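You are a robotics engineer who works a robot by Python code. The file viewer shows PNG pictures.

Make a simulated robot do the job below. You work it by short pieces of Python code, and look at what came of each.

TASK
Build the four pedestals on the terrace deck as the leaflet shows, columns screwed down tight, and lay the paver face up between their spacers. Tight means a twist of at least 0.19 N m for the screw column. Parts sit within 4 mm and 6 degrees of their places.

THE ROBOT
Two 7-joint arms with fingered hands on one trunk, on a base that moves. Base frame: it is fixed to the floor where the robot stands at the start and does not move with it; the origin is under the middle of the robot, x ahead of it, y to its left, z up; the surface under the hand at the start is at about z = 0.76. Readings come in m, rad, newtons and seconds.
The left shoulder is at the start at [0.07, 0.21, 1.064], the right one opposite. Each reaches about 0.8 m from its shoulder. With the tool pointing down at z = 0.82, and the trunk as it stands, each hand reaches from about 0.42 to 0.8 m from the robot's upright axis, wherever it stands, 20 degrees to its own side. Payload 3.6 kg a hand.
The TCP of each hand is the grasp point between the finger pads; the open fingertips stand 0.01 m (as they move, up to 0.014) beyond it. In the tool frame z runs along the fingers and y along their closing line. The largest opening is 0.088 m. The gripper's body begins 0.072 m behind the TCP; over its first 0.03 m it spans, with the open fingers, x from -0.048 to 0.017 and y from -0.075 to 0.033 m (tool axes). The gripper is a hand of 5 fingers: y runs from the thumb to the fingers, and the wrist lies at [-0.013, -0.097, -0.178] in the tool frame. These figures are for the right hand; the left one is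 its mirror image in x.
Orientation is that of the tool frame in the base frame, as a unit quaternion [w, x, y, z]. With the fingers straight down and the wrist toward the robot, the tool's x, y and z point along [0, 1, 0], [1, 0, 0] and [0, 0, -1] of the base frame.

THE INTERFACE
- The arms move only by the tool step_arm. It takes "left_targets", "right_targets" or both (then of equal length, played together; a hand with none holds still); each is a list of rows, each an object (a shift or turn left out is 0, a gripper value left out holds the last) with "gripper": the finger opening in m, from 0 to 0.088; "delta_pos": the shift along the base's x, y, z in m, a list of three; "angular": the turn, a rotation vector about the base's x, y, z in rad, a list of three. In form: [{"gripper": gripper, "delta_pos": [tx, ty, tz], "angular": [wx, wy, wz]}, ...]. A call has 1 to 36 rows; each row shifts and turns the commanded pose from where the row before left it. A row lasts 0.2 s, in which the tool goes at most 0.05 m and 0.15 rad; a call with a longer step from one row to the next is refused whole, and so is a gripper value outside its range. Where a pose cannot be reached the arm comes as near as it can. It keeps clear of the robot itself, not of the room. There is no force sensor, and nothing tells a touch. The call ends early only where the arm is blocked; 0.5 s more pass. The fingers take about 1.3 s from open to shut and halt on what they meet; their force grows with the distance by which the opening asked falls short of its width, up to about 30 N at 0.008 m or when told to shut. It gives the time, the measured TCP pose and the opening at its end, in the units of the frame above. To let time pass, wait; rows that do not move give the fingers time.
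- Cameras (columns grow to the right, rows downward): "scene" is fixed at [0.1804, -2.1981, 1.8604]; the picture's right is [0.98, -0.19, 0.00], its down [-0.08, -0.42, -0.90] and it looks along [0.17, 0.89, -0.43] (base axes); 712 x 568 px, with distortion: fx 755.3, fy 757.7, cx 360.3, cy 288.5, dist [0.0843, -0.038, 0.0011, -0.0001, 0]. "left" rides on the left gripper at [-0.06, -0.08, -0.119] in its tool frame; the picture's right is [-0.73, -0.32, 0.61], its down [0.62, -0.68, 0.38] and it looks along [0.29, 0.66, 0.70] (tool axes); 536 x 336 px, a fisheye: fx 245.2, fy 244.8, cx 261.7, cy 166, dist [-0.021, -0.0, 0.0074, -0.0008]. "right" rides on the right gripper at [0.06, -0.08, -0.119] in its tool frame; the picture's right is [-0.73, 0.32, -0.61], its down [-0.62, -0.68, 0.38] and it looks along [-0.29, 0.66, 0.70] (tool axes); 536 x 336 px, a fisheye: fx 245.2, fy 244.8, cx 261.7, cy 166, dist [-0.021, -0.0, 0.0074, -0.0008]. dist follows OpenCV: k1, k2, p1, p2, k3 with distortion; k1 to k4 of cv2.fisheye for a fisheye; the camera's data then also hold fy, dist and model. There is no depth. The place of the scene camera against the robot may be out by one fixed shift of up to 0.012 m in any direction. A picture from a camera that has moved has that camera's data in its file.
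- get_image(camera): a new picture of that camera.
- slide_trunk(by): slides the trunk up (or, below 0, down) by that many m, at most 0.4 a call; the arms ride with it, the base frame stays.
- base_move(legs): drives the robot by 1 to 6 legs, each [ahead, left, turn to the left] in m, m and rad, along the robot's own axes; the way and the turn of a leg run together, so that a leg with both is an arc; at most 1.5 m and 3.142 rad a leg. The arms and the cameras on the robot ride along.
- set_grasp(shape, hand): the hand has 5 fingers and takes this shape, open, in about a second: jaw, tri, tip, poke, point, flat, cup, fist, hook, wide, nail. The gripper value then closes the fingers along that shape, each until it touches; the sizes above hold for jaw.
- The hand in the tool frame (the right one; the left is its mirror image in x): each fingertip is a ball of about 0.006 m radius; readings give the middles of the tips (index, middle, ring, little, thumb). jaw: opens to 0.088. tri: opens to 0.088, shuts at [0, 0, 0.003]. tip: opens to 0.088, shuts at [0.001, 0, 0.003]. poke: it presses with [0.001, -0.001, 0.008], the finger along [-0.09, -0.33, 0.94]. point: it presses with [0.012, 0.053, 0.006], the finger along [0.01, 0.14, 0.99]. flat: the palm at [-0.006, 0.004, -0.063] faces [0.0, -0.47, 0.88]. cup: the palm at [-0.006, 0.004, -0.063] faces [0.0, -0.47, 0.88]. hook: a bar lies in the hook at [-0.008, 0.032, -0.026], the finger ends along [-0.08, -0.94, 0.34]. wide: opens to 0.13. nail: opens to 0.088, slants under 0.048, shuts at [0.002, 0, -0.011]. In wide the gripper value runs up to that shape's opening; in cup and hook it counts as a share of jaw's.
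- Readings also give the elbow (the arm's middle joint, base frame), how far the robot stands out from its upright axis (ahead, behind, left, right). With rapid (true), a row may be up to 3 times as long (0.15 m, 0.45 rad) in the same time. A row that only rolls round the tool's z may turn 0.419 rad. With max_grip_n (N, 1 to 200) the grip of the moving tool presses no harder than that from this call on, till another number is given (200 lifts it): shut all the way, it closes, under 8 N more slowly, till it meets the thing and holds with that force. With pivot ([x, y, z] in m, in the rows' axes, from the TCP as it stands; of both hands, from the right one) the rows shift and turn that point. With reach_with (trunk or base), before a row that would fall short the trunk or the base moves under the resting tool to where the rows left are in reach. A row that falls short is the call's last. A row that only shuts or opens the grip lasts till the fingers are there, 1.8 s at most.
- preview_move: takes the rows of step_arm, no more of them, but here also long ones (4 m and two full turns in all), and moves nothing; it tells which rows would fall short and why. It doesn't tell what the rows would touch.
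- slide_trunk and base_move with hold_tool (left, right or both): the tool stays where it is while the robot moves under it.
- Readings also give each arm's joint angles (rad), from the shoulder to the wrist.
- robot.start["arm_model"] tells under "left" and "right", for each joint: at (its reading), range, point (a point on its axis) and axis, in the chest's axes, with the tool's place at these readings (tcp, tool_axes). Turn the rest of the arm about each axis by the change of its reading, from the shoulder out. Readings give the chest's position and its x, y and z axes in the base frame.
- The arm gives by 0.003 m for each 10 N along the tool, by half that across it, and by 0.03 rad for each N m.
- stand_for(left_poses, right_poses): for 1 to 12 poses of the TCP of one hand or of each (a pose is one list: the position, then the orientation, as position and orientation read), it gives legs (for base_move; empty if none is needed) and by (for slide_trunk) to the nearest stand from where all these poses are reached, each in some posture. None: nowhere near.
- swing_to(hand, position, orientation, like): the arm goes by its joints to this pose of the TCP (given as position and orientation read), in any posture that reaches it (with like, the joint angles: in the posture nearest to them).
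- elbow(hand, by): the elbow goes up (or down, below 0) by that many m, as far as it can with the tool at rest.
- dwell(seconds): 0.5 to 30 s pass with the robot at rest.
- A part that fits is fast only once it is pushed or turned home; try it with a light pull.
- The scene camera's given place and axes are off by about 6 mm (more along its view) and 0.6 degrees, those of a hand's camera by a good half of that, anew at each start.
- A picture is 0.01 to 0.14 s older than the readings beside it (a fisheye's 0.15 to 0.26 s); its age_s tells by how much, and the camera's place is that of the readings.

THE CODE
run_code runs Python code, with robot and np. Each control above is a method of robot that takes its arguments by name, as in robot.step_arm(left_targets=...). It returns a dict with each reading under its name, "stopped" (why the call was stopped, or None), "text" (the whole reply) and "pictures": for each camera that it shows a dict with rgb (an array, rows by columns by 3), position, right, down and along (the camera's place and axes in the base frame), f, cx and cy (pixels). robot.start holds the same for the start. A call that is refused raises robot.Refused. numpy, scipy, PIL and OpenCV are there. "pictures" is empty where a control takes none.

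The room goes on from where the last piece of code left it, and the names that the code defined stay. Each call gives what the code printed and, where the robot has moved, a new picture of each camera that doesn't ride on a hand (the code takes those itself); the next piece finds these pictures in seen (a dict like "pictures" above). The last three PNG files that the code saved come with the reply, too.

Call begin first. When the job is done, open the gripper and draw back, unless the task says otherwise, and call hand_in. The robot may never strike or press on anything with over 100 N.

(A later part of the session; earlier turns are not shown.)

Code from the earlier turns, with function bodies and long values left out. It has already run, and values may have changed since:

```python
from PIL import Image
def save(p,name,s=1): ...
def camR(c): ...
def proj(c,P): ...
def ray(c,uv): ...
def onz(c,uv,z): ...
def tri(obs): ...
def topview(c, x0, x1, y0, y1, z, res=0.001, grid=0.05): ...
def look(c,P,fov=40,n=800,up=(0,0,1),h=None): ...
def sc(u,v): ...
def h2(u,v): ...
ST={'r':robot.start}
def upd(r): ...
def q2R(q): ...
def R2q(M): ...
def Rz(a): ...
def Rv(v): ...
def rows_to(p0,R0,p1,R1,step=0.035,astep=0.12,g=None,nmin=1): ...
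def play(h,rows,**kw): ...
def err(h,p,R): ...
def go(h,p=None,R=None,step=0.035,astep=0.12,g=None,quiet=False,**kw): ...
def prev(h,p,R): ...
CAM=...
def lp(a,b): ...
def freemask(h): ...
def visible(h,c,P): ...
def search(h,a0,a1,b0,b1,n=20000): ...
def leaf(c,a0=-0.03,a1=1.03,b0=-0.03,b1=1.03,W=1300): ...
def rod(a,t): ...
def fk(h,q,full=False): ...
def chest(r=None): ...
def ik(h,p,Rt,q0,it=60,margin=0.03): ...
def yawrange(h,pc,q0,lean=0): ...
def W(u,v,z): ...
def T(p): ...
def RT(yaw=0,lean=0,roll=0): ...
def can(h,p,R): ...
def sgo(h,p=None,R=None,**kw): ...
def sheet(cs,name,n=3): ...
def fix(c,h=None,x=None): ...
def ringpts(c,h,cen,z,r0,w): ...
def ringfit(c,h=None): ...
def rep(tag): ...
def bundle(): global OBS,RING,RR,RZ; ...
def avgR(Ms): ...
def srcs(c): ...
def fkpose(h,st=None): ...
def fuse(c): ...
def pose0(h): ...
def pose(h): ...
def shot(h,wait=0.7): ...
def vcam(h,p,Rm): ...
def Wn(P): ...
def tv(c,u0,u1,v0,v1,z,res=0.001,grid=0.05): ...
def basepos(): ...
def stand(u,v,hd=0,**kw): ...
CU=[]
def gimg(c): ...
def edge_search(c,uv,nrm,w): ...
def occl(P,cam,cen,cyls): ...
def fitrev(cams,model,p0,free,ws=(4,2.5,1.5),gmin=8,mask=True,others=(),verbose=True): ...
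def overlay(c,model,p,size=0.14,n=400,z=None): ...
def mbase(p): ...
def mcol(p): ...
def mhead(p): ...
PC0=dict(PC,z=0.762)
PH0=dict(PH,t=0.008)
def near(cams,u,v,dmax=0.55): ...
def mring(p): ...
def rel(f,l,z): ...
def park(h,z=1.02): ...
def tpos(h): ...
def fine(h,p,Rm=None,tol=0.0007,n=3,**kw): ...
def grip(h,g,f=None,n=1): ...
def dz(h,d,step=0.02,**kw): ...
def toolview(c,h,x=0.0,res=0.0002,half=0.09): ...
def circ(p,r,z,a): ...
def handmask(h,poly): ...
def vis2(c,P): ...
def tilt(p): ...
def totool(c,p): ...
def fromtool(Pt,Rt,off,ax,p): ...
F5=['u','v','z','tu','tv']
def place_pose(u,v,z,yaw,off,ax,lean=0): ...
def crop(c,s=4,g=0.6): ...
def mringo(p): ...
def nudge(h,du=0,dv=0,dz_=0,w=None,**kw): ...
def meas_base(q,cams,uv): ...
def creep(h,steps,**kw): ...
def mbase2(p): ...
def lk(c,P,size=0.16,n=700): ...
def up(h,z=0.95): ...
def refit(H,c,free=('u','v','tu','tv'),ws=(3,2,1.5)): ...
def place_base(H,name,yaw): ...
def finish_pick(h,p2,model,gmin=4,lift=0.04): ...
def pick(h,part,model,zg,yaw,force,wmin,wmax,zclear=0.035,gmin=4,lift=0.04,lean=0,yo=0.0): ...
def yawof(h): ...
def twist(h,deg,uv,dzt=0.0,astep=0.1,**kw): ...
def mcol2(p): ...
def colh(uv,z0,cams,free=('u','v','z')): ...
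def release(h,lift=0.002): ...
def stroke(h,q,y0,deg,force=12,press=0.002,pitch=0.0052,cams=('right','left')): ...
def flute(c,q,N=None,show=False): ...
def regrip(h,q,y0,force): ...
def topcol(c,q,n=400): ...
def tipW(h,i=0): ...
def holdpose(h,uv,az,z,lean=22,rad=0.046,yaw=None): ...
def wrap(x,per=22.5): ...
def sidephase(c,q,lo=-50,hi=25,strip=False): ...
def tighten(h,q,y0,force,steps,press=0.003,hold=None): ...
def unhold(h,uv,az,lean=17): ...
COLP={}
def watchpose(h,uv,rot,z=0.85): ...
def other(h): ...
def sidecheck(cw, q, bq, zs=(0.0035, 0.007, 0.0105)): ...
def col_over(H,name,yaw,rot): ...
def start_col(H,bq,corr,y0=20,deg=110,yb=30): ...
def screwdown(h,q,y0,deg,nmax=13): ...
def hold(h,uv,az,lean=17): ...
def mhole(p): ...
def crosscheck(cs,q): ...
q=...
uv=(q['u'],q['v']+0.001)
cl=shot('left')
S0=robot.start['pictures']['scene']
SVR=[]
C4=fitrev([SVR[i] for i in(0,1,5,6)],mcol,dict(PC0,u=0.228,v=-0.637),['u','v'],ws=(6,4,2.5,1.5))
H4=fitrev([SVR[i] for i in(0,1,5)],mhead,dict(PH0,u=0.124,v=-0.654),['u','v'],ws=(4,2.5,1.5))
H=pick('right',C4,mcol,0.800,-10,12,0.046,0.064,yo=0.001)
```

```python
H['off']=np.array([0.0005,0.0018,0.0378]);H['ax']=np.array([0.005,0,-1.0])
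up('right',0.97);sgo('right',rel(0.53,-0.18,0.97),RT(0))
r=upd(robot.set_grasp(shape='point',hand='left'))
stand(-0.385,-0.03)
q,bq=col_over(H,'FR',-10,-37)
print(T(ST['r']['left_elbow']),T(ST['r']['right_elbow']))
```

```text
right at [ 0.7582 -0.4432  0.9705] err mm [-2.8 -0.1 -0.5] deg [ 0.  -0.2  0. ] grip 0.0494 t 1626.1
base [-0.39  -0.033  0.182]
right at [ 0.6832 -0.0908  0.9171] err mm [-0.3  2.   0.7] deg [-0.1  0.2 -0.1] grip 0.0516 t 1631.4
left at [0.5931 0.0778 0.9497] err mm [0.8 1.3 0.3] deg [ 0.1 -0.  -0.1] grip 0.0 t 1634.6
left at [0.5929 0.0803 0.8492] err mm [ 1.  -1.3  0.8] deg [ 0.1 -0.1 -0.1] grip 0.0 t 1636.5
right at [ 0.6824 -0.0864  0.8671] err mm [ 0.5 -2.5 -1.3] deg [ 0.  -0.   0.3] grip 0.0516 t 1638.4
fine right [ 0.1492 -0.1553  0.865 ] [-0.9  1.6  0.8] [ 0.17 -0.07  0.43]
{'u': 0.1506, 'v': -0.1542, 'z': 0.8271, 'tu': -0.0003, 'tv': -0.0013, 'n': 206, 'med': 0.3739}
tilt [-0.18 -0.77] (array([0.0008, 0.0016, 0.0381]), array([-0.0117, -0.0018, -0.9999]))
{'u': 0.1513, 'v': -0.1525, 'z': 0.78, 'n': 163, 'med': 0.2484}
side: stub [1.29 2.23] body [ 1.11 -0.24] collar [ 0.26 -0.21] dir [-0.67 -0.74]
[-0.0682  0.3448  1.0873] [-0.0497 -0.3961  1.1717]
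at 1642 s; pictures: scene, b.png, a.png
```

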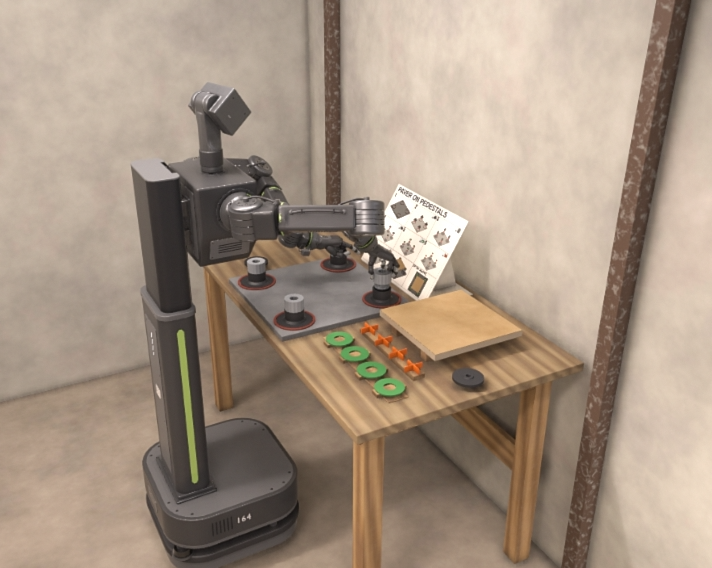

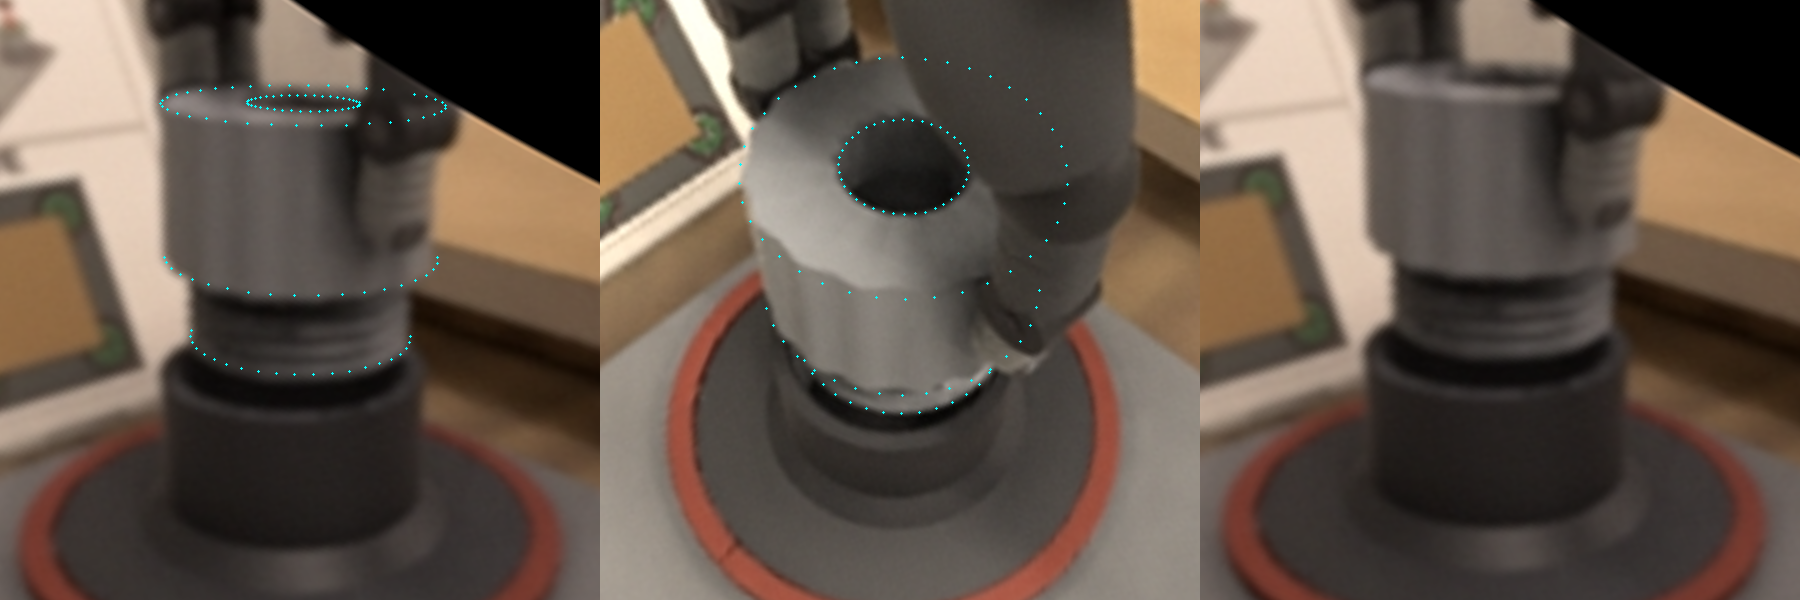

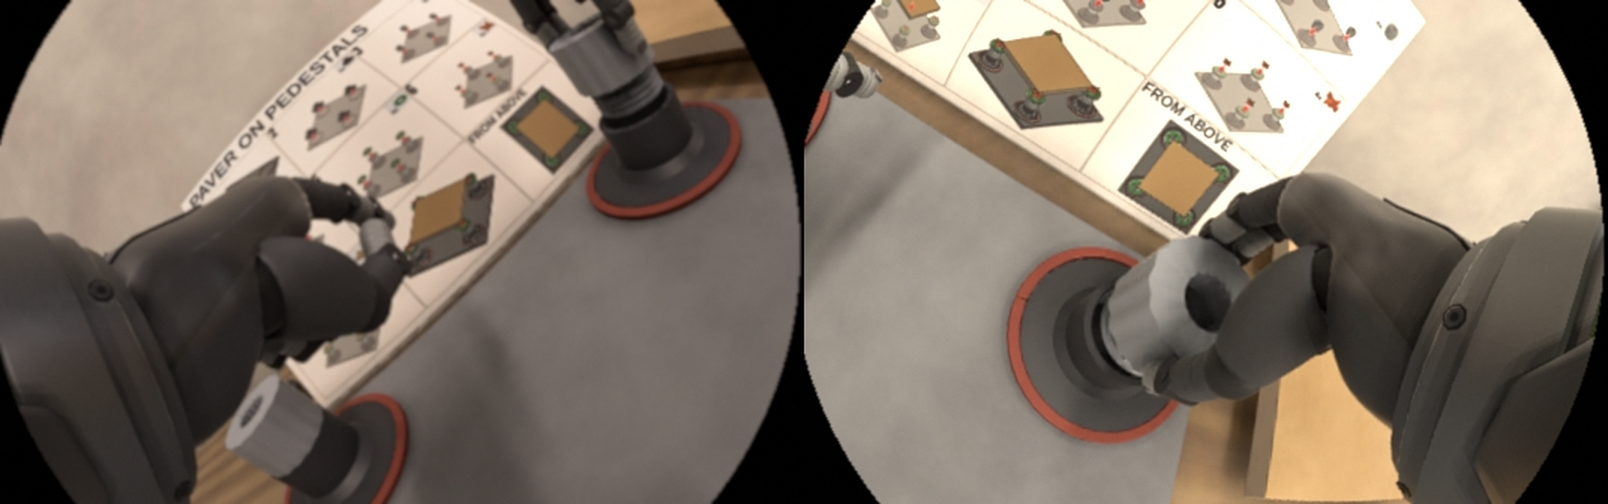

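```python
H['off']=np.array([0.0007,0.0016,0.038]);H['ax']=np.array([-0.002,0,-1.0])
nudge('right',0.0009,0.0015,0.002)
twist('right',90-yawof('right'),(bq['u'],bq['v']),0)
def recheck(H,bq):
    h=H['h'];cw=shot(other(h));c=shot(h,0);q0=fromtool(c['P'],c['Rm'],H['off'],H['ax'],H['q'])
    q=fitrev([c,cw],mcol,q0,F5,mask=vis2,gmin=4,ws=(3,2,1.5));print('tilt',tilt(q),totool(c,q))
    bq=fitrev([c,cw],mbase2,bq,['u','v','z'],mask=vis2,gmin=3,ws=(2.5,1.5),others=[((q['u'],q['v']),mcol(q)[1])])
    sidecheck(cw,q,bq);sheet([overlay(cw,mcol,q,0.13,600,z=0.835),overlay(c,mcol,q,0.13,600,z=0.835),lk(cw,(bq['u'],bq['v'],0.83),0.13,600)],'b.png',3);return q,bq
P,Rm=place_pose(bq['u'],bq['v'],0.827,90,H['off'],H['ax']);fine('right',P,Rm)
q,bq2=recheck(H,bq)
```

```text
twist 100.34470860852633 yaw 90.15 [ 0.1519 -0.1549  0.8679] 0.0516 [[0.0072, 0.0326, 0.003], [-0.0084, 0.0332, 0.0032], [0.0003, -0.0306, 0.0042]]
fine right [ 0.1524 -0.1549  0.8643] [-0.7  0.6  0.7] [-0.1  -0.03 -0.01]
{'u': 0.1522, 'v': -0.1519, 'z': 0.8263, 'tu': -0.0012, 'tv': -0.0001, 'n': 215, 'med': 0.5397}
tilt [-0.69 -0.04] (array([0.0004, 0.0016, 0.038 ]), array([ 0.0103,  0.002 , -0.9999]))
{'u': 0.1507, 'v': -0.1525, 'z': 0.78, 'n': 155, 'med': 0.2323}
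side: stub [-0.62 -0.17] body [-1.8  -0.24] collar [ 0.44 -0.57] dir [-0.67 -0.74]
at 1652 s; pictures: scene, b.png
```

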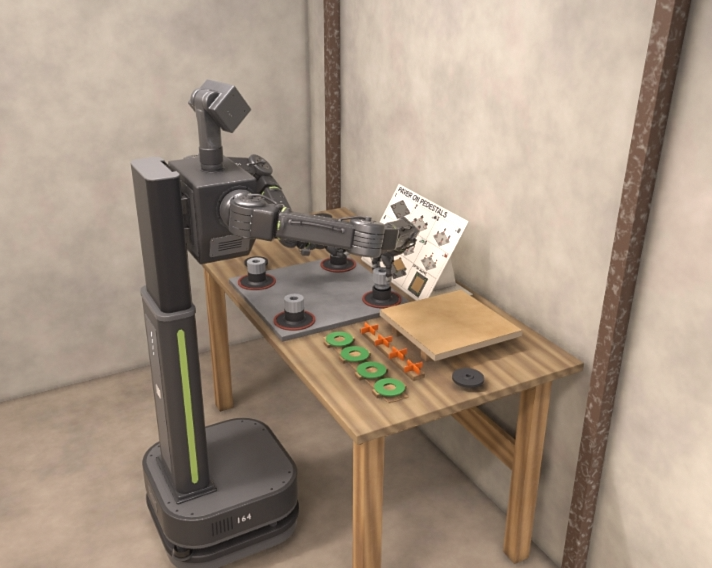

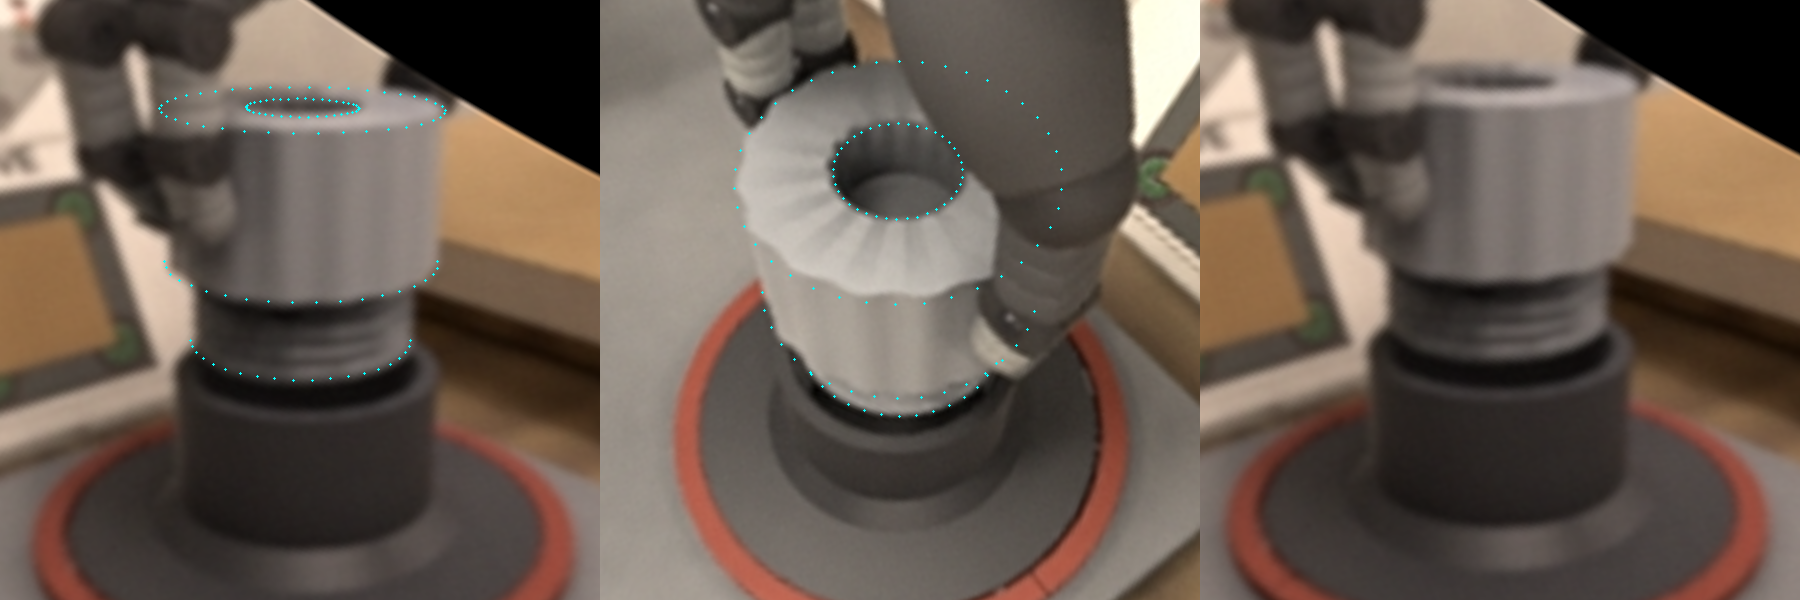

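```python
q=start_col(H,bq2,(-0.0007,-0.0001),deg=110,yb=90)
Image.open('b.png').save('a.png')
if q and abs(q['z']-0.8175)<0.002 and q['med']<0.6: q=screwdown('right',q,90,115,nmax=14)
```

```text
dz -0.0027631957104674956 [ 0.1513 -0.154   0.8602] 0.0502 [0.004, 0.0032, -0.0551, -0.0598, 0.0022]
 dz -0.0027631957104674956 [ 0.1518 -0.1548  0.8563] 0.0503 [0.004, 0.0032, -0.0551, -0.0598, 0.0018]
 dz -0.002 [ 0.1511 -0.1548  0.8556] 0.0503 [0.004, 0.0027, -0.0551, -0.0598, 0.0018]
twist -110 yaw -20.19 [ 0.1502 -0.1513  0.8547] 0.0498 [[0.0061, 0.0331, 0.004], [-0.0085, 0.0332, 0.0029], [0.0008, -0.0294, 0.0017]]
twist 110.16258156424449 yaw 90.01 [ 0.1517 -0.1558  0.8557] 0.0817 [[0.0068, 0.0487, 0.0027], [-0.0083, 0.05, 0.0033], [-0.0005, -0.0511, 0.0006]]
{'u': 0.1514, 'v': -0.1515, 'z': 0.8168, 'n': 228, 'med': 0.3654}
0 0.1515 -0.1519 z 0.8167 0.37
1 0.1508 -0.1515 z 0.8144 0.34
2 0.1511 -0.1515 z 0.8132 0.38
3 0.1519 -0.1518 z 0.8115 0.35
4 0.1521 -0.1513 z 0.8107 0.32
5 0.1516 -0.152 z 0.8094 0.34
6 0.1522 -0.1514 z 0.8081 0.35
7 0.1515 -0.1514 z 0.807 0.38
8 0.152 -0.1511 z 0.8055 0.35
9 0.152 -0.1516 z 0.8045 0.31
10 0.1524 -0.1509 z 0.8027 0.36
11 0.1512 -0.1521 z 0.8025 0.34
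seated
at 1916 s; pictures: scene, a.png, b.png
```

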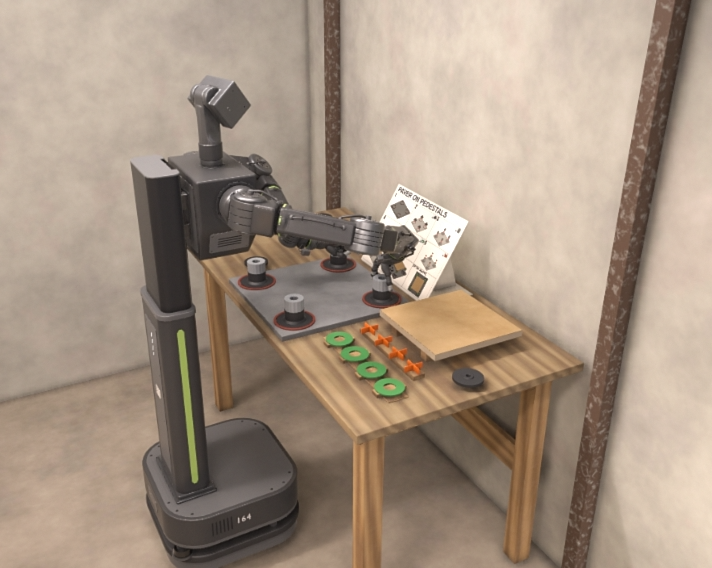

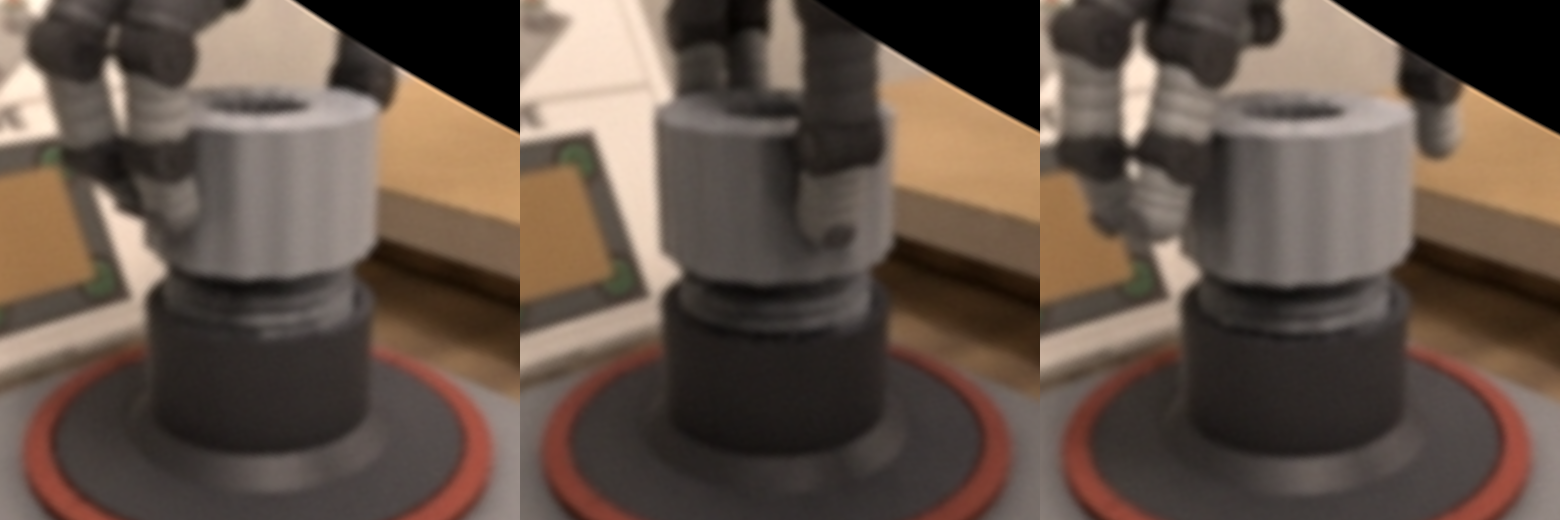

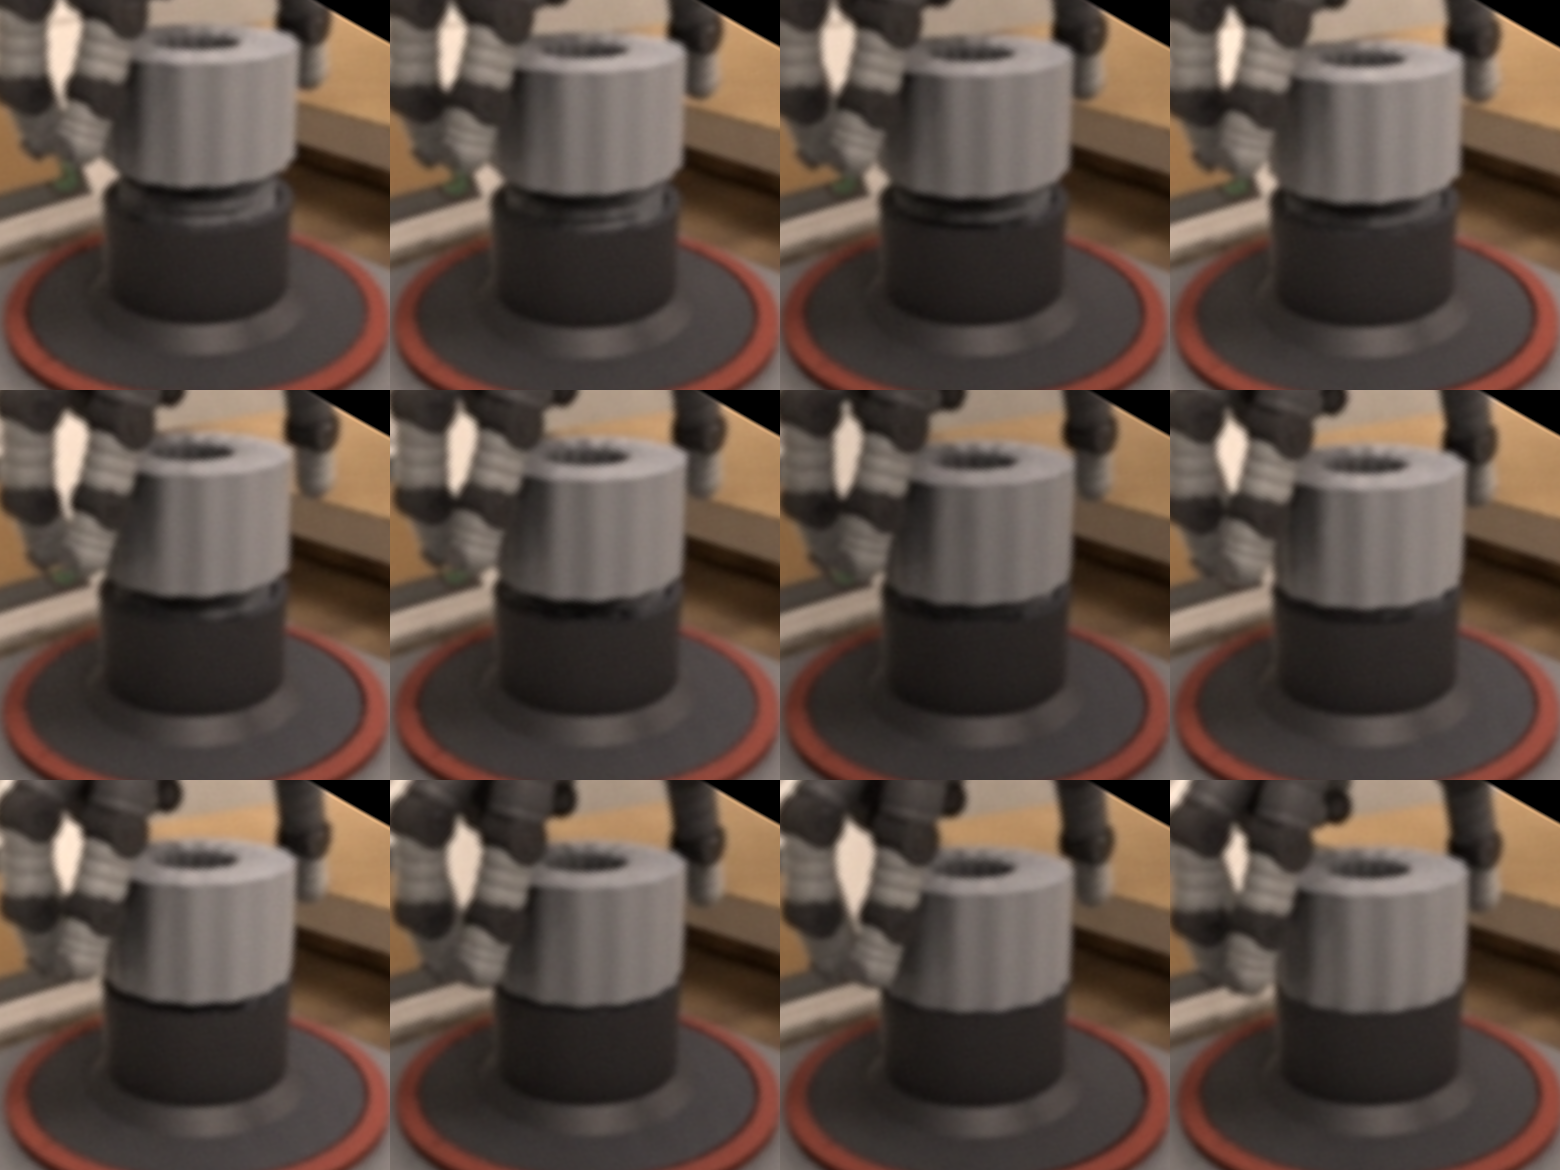

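```python
uv=(q['u'],q['v']-0.0005);q['v']=uv[1];q['z']=0.803
twist('right',64-yawof('right'),uv,0,astep=0.12)
P,Rm=holdpose('left',uv,128,0.79,lean=17)
print('wrist',T(P+Rm@[0.013,-0.097,-0.178]),'cam',T(P+Rm@CAM['left'][0]),can('left',P,Rm))
if hold('left',uv,128):
    print('elbow',T(ST['r']['left_elbow']))
    cs=tighten('right',q,64,12,[4]*7,hold='left')
    sheet([lk(c[0],(q['u']-0.01,q['v']+0.02,0.82),0.15,400) for c in (cs[0],cs[3],cs[-2],cs[-1])]+[lk(c[1],(q['u'],q['v'],0.82),0.11,400) for c in (cs[0],cs[3],cs[-2],cs[-1])],'b.png',4)
    crosscheck(cs,q)
```

```text
twist -25.976782878119295 yaw 64.16 [ 0.1511 -0.1529  0.8385] 0.0815 [[0.0079, 0.0498, 0.0023], [-0.0068, 0.0494, 0.0033], [0.001, -0.052, 0.001]]
wrist [0.0232 0.0534 0.9165] cam [-0.0135 -0.0184  0.8659] (True, 'every row is in reach')
left at [ 0.5859 -0.0009  0.8226] err mm [-0.9 -1.6  2. ] deg [-0.  -0.3  0.3] grip 0.0 t 1922.0
left at [ 0.6117 -0.0239  0.7849] err mm [ 1.3  2.  -0.3] deg [ 0.2 -0.2 -0.2] grip 0.0 t 1924.4
fine left [ 0.1009 -0.0693  0.7857] [ 1.   0.9 -1.1] [-0.07  0.24  0.18]
[ 0.1033 -0.0691  0.77  ] [ 0.1251 -0.1176  0.7876] [-0.0125, 0.0546, -0.0008]
elbow [-0.0413  0.2818  1.0819]
fine right [ 0.1515 -0.1526  0.8393] [-0.1 -0.7  0.7] [-0.09 -0.06 -0.13]
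w 0.0514
cmd 0 hand 0.0 lag 0.0 column 0 1.93 w 0.0496 hold [ 0.124  -0.1149  0.786 ]
cmd 4 hand 3.49 lag 0.51 column -0.9 1.88 w 0.0495 hold [ 0.1244 -0.116   0.7865]
cmd 8 hand 7.38 lag 0.62 column 1.6 2.07 w 0.0493 hold [ 0.1258 -0.1162  0.786 ]
cmd 12 hand 11.28 lag 0.72 column 3.9 2.16 w 0.0486 hold [ 0.1261 -0.1166  0.7859]
cmd 16 hand 15.66 lag 0.34 column 7.2 2.14 w 0.0491 hold [ 0.1265 -0.1154  0.7864]
cmd 20 hand 19.82 lag 0.18 column 6.7 2.16 w 0.0491 hold [ 0.1257 -0.1165  0.7862]
cmd 24 hand 23.33 lag 0.67 column 6.9 2.18 w 0.0483 hold [ 0.1254 -0.1158  0.7862]
cmd 28 hand 27.42 lag 0.58 column 11.8 2.15 w 0.0482 hold [ 0.1264 -0.1153  0.7856]
released
cmd 28 hand 27.92 lag 0.08 column 13.9 1.74 w 0.0878 hold [ 0.1261 -0.1162  0.7838]
[-5.89 34.27  2.66  1.61]
[-7.23 41.8   2.4   1.79]
[-10.88  42.98  -1.23   1.78]
[ 7.17 43.71 -5.55  1.54]
[ 3.29 38.74 11.05  1.31]
[  1.94  36.62 -10.73   0.49]
[ 1.14 34.85 -7.13  0.28]
[-3.68 38.51  8.31  0.45]
[-3.75 36.31  5.93  0.9 ]
at 1959 s; pictures: scene, b.png, a.png
```

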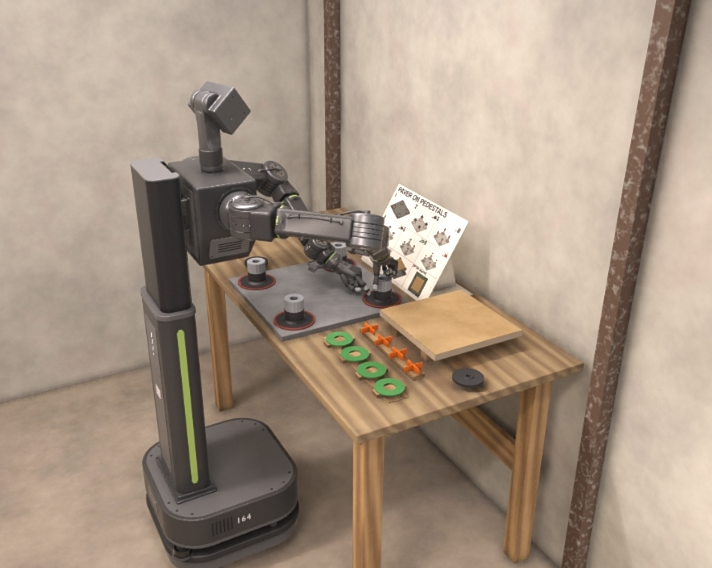

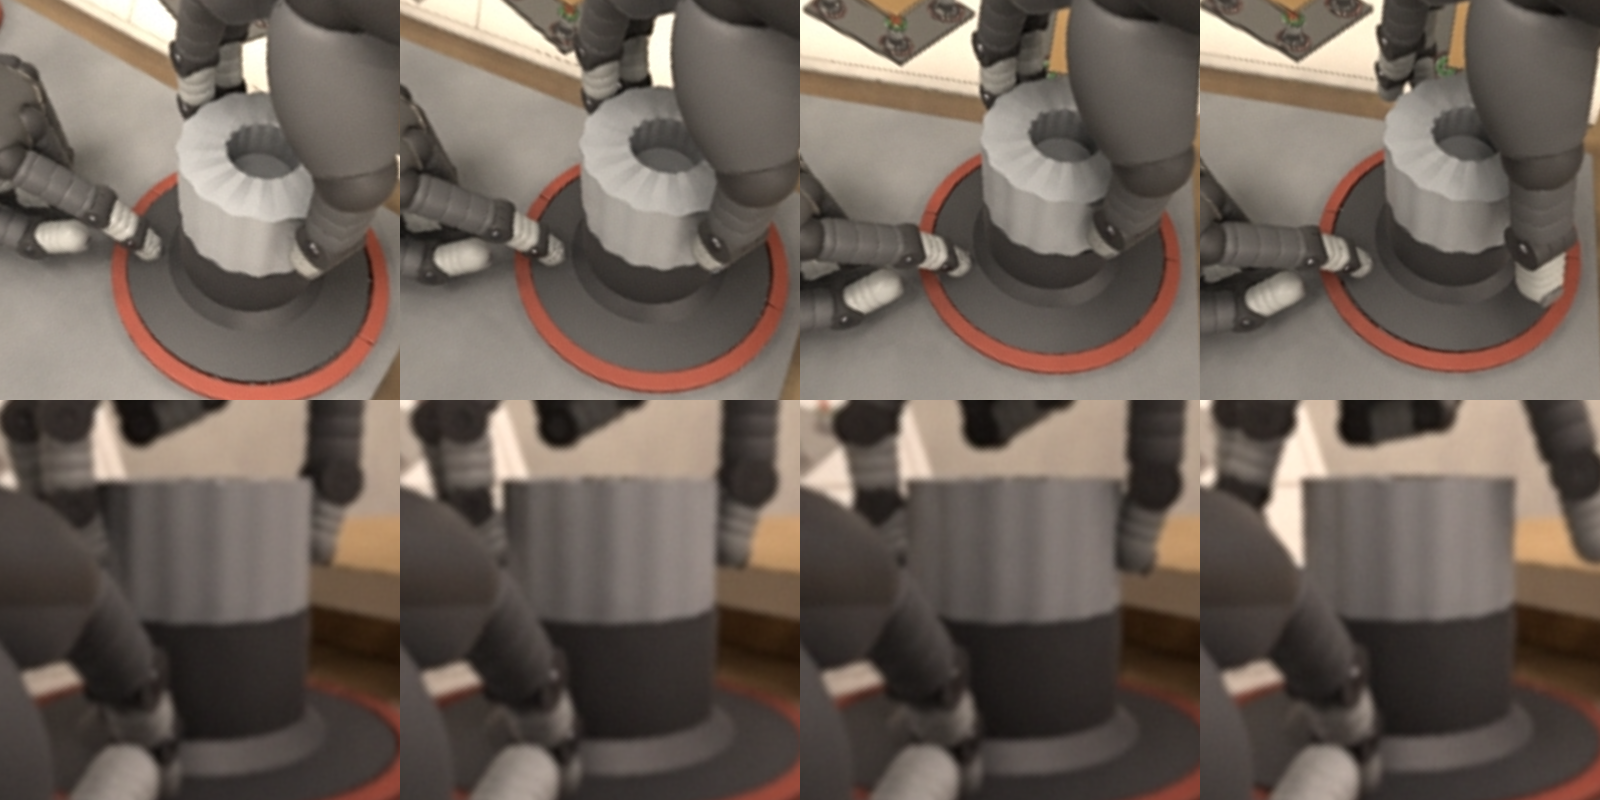

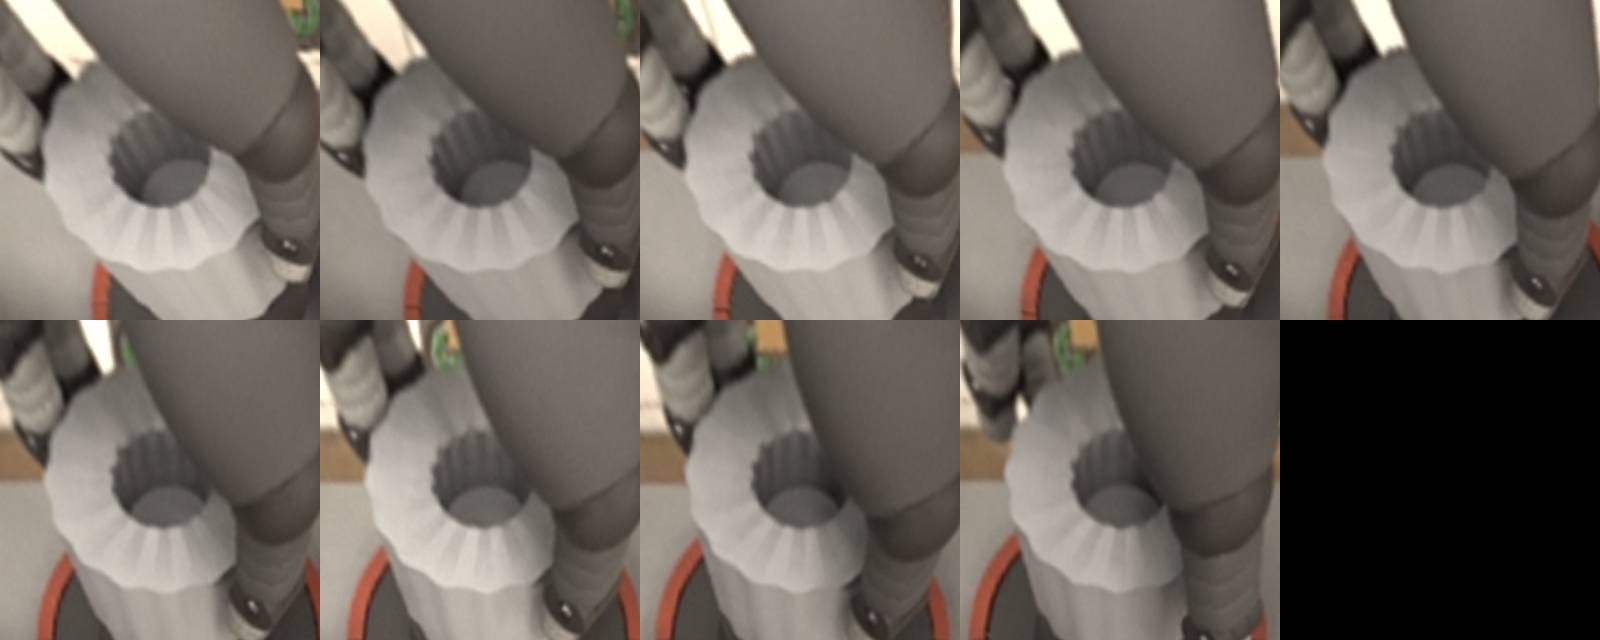

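```python
nudge('left',0,0,-0.002);upd(robot.dwell(seconds=0.5));print(tipW('left'),ST['r']['left_fingertips'][0])
cs=tighten('right',q,64,14,[4]*7,press=0.004,hold='left')
crosscheck(cs,q)
sheet([lk(c[1],(q['u'],q['v'],0.82),0.11,400) for c in (cs[0],cs[3],cs[-2],cs[-1])],'b.png',4)
```

```text
[ 0.1252 -0.1168  0.7859] [-0.0122, 0.0529, 0.0]
twist 27.866341478737645 yaw 63.95 [ 0.1514 -0.1538  0.84  ] 0.0878 [[0.0077, 0.0495, 0.0018], [-0.0067, 0.0501, 0.0039], [-0.0004, -0.0515, 0.001]]
fine right [ 0.1514 -0.1539  0.84  ] [-0.4  0.6 -0. ] [-0.08  0.16  0.04]
w 0.0506
cmd 0 hand 0.0 lag 0.0 column 0 1.87 w 0.0499 hold [ 0.1263 -0.1159  0.787 ]
cmd 4 hand 3.74 lag 0.26 column -0.8 1.91 w 0.0487 hold [ 0.1256 -0.1169  0.7869]
cmd 8 hand 7.18 lag 0.82 column -1.2 2.12 w 0.0488 hold [ 0.125  -0.1159  0.7864]
cmd 12 hand 11.25 lag 0.75 column 0.4 1.88 w 0.0488 hold [ 0.1264 -0.1134  0.7859]
cmd 16 hand 14.96 lag 1.04 column -1.1 2.02 w 0.049 hold [ 0.1256 -0.1141  0.7857]
cmd 20 hand 19.09 lag 0.91 column -0.3 1.96 w 0.0488 hold [ 0.127  -0.1143  0.7849]
cmd 24 hand 23.85 lag 0.15 column -0.8 2.09 w 0.0494 hold [ 0.1266 -0.1155  0.7849]
cmd 28 hand 27.78 lag 0.22 column -0.1 1.98 w 0.0492 hold [ 0.1275 -0.1146  0.7858]
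released
cmd 28 hand 28.11 lag -0.11 column 2.2 1.82 w 0.0819 hold [ 0.1247 -0.1165  0.7853]
[-3.41 34.19  8.71  1.23]
[-3.83 23.63  9.3   1.53]
[-3.77 14.25  7.77  1.62]
[-5.75 14.31  4.94  1.4 ]
[-3.03 17.87  3.41  0.93]
[-4.79 37.07  3.2   0.59]
[-6.74 39.98  6.14  0.5 ]
[-8.48 36.69  5.7   1.24]
[-5.94 45.34  4.51  1.38]
at 1983 s; pictures: scene, a.png, b.png
```

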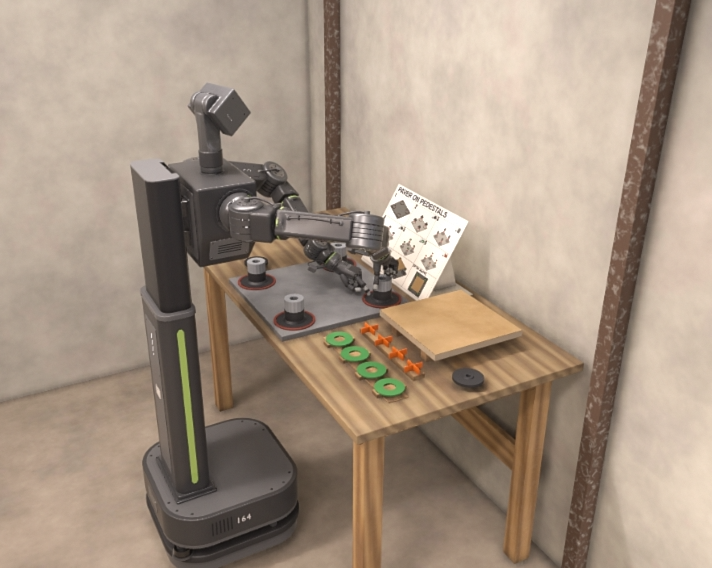

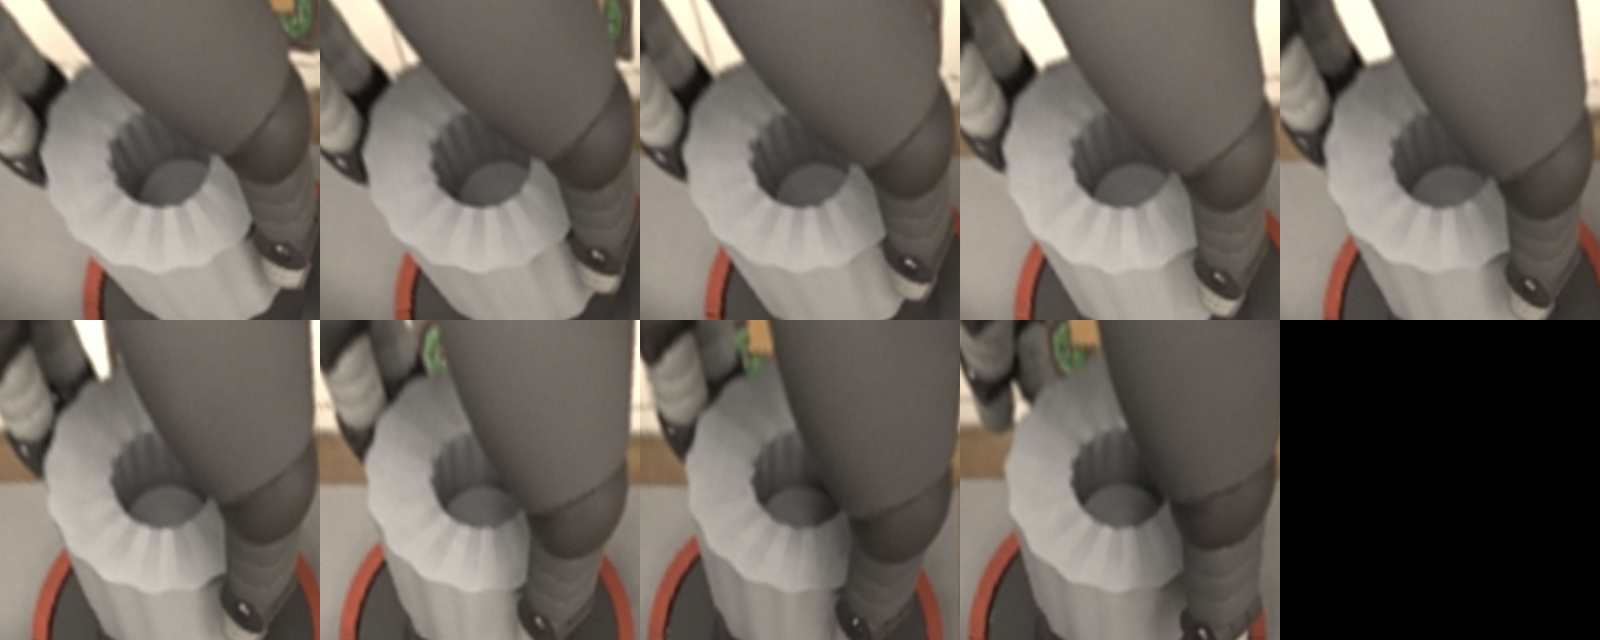

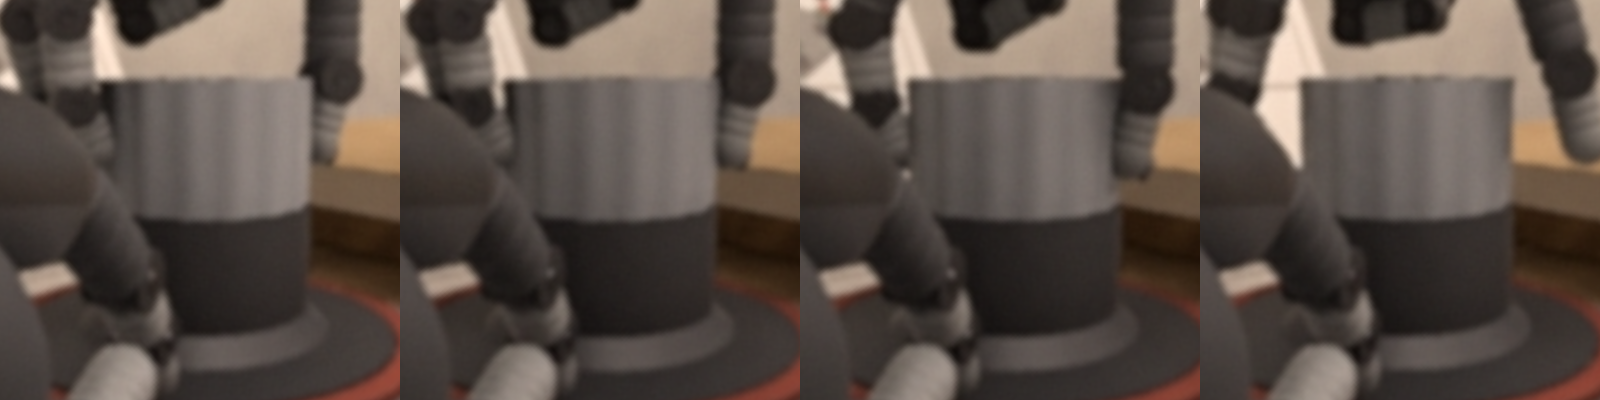

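```python
unhold('left',uv,128)
dz('right',0.028,0.004);dz('right',0.05,0.015)
cr=shot('right');COLP['FR']=colh(uv,0.803,[cr],free=('u','v'))
up('right',1.0);park('left');sgo('right',rel(0.53,-0.25,1.0),RT(0,5))
r=upd(robot.set_grasp(shape='wide',hand='right'));print(r['right_grip_width'],r['right_fingertips'])
for g in(0.13,0.11,0.10,0.09,0.08,0.105): grip('right',g)
save(shot('right'),'a.png',2)
print({k:(round(p['u'],4),round(p['v'],4)) for k,p in COLP.items()})
```

```text
left at [0.5359 0.0319 0.9428] err mm [ 0.2 -0.6  1.7] deg [ 0.2 -0.1  0.1] grip 0.0 t 1990.7
{'u': 0.1528, 'v': -0.1524, 'n': 146, 'med': 0.4662}
left at [0.4692 0.3485 1.0235] err mm [ 2.8  1.6 -3.5] deg [-0.3 -0.3 -0.1] grip 0.0 t 1999.3
right at [ 0.7127 -0.2134  0.9982] err mm [0.8 0.1 1.8] deg [ 0.1 -0.1  0.1] grip 0.0819 t 2001.1
0.1265 [[0.005, 0.0688, -0.0097], [-0.0089, 0.0699, -0.0109], [-0.0244, 0.0661, -0.0114], [-0.0393, 0.0583, -0.0238], [-0.0001, -0.0701, -0.0128]]
grip 0.1294 [[0.005, 0.0702, -0.0119], [-0.0088, 0.071, -0.0106], [-0.0235, 0.0704, -0.0136], [-0.0385, 0.0658, -0.0324], [-0.0004, -0.0708, -0.0136]]
grip 0.1093 [[0.0056, 0.0609, -0.0043], [-0.0093, 0.0615, -0.003], [-0.0228, 0.0617, -0.0058], [-0.0358, 0.0576, -0.0241], [-0.0007, -0.0612, -0.005]]
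grip 0.0999 [[0.0053, 0.0565, -0.001], [-0.0095, 0.0561, 0.0001], [-0.023, 0.0556, -0.0029], [-0.0371, 0.0544, -0.0206], [0.0005, -0.0558, -0.0022]]
grip 0.0897 [[0.0053, 0.0494, 0.0027], [-0.0085, 0.0512, 0.0028], [-0.0228, 0.051, -0.0003], [-0.0355, 0.05, -0.0173], [0.0002, -0.0505, 0.0009]]
grip 0.0798 [[0.0046, 0.0468, 0.003], [-0.0083, 0.0473, 0.0038], [-0.0231, 0.0459, -0.0007], [-0.0361, 0.0462, -0.0149], [0.0009, -0.0475, 0.0023]]
grip 0.1031 [[0.0048, 0.0584, -0.0032], [-0.0094, 0.0589, -0.0013], [-0.0232, 0.0587, -0.0055], [-0.036, 0.0564, -0.0217], [-0.0007, -0.0579, -0.0032]]
{'NL': (-0.1519, 0.1527), 'FL': (0.1519, 0.151), 'NR': (-0.1535, -0.1529), 'FR': (0.1528, -0.1524)}
at 2012 s; pictures: scene, a.png
```

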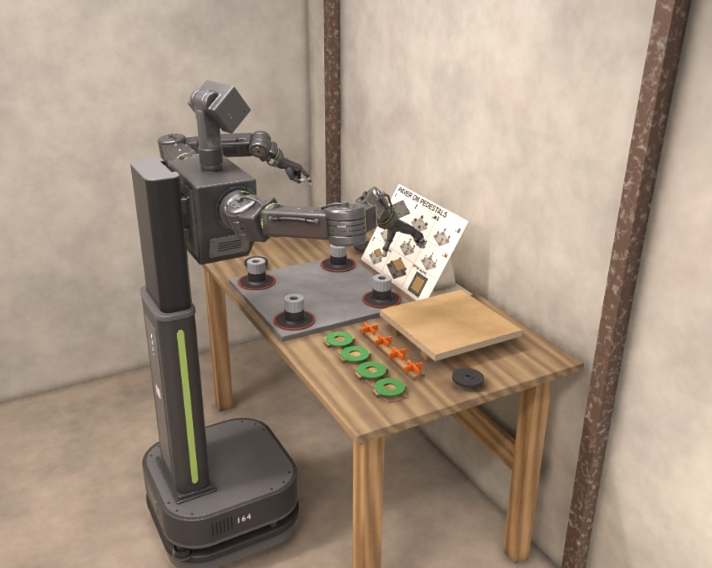

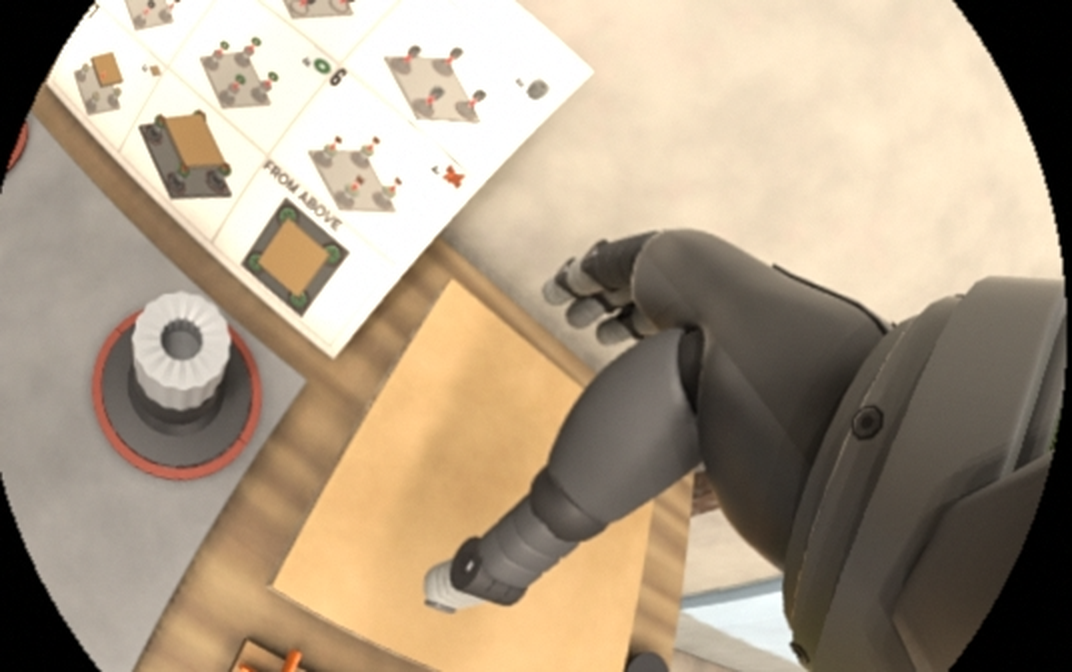

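```python
def mhead(p):
    z=p['z'];return [(p['r'],z+p['h'],'all'),(p['r'],z+p['h']-p['t'],'near'),(p['rb'],z+p['h']+p['hb'],'all'),(p['rh'],z+p['h']+p['hb'],'all')],[(p['r'],z+p['h']-p['t'],z+p['h'])]
pp=fitrev(CU[:3]+[CU[4]],mhead,dict(PH0,t=0.009),['u','v','r','h','t','rb','hb','rh'],ws=(1.5,1.5),gmin=3)
PH0=dict(PH0,**{k:pp[k] for k in('r','h','t','rb','hb','rh')})
def pick_head(h,part,yaw,force=8):
    s_=1 if h=='right' else -1;zg=0.778
    Rm=RT(yaw);sh=-Rm@np.array([-0.003*s_,0.0005,0])
    if abs(ST['r'][h+'_grip_width']-0.11)>0.005: grip(h,0.11)
    if not sgo(h,W(part['u'],part['v'],zg+0.085),Rm): return None
    c=shot(h);p=fitrev([c],mhead,dict(PH0,u=part['u'],v=part['v']),['u','v'],mask=vis2,gmin=4,ws=(5,3,2,1.5))
    if np.hypot(p['u']-part['u'],p['v']-part['v'])>0.005 or p['med']>0.5: print('part not where expected');save(overlay(c,mhead,p,n=700),'a.png');return None
    if not can(h,W(p['u'],p['v'],zg),Rm)[0]: print('grasp out of reach');return None
    P=W(p['u'],p['v'],zg+0.025)+sh;go(h,P,Rm,step=0.012,quiet=True);fine(h,P,Rm,tol=0.001,n=2)
    P=W(p['u'],p['v'],zg)+sh;go(h,P,Rm,step=0.004,quiet=True);fine(h,P,Rm,tol=0.0008,n=3)
    c=shot(h);p2=fitrev([c],mhead,p,['u','v'],mask=vis2,gmin=3,ws=(4,2.5,1.5));ST['p2']=p2
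    if np.hypot(p2['u']-p['u'],p2['v']-p['v'])>0.003: print('part moved?');save(overlay(c,mhead,p2,n=700),'a.png');return None
    grip(h,0.092,force);grip(h,0.06,force);w=ST['r'][h+'_grip_width']
    if not 0.072<w<0.09: print('bad width');save(shot(h),'a.png',2);return None
    return finish_pick(h,p2,mhead,3,0.036)
stand(-0.46,-0.36)
H=pick_head('right',H4,-5)
if H: save(overlay(H['c'],mhead,H['q'],0.14,700),'a.png');save(H['c'],'b.png',2)
```

```text
{'u': -0.0918, 'v': 0.31, 'r': 0.0419, 'h': 0.0206, 't': 0.0077, 'rb': 0.0139, 'hb': 0.0026, 'rh': 0.0063, 'n': 773, 'med': 0.1436}
base [-0.456 -0.362 -0.047]
grip 0.1106 [[0.0049, 0.0608, -0.0056], [-0.0092, 0.0611, -0.0035], [-0.0229, 0.0611, -0.0074], [-0.0358, 0.0584, -0.0243], [-0.0004, -0.0613, -0.0051]]
right at [ 0.8078 -0.5759  0.861 ] err mm [2.6 1.3 2. ] deg [-0.   0.1 -0.1] grip 0.1106 t 2017.9
{'u': 0.124, 'v': -0.6552, 'n': 192, 'med': 0.0833}
fine right [ 0.1244 -0.6519  0.8032] [-0.6 -0.5 -0.2] [ 0.03 -0.07 -0.11]
fine right [ 0.1239 -0.6524  0.7784] [-0.2  0.2 -0.4] [ 0.04 -0.07 -0.09]
{'u': 0.1243, 'v': -0.6555, 'n': 149, 'med': 0.1282}
grip 0.0909 [[0.0051, 0.0494, 0.0018], [-0.0089, 0.0518, 0.0025], [-0.0232, 0.0533, -0.001], [-0.0369, 0.052, -0.0187], [0.0003, -0.0522, -0.0003]]
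grip 0.0772 [[0.0047, 0.0451, 0.0039], [-0.009, 0.0436, 0.0023], [-0.0248, 0.0398, -0.0003], [-0.0353, 0.0404, -0.0112], [-0.0008, -0.0456, 0.0019]]
{'u': 0.1224, 'v': -0.6561, 'n': 142, 'med': 0.1567}
{'u': 0.1212, 'v': -0.6561, 'tu': 0.0006, 'tv': 0.0035, 'n': 142, 'med': 0.124}
in hand [-0.0038 -0.0008  0.019 ] [-0.0047 -0.0011  0.019 ] [ 0.0346  0.0019 -0.9994] tilt [0.32 1.99] w 0.0772
at 2033 s; pictures: scene, a.png, b.png
```

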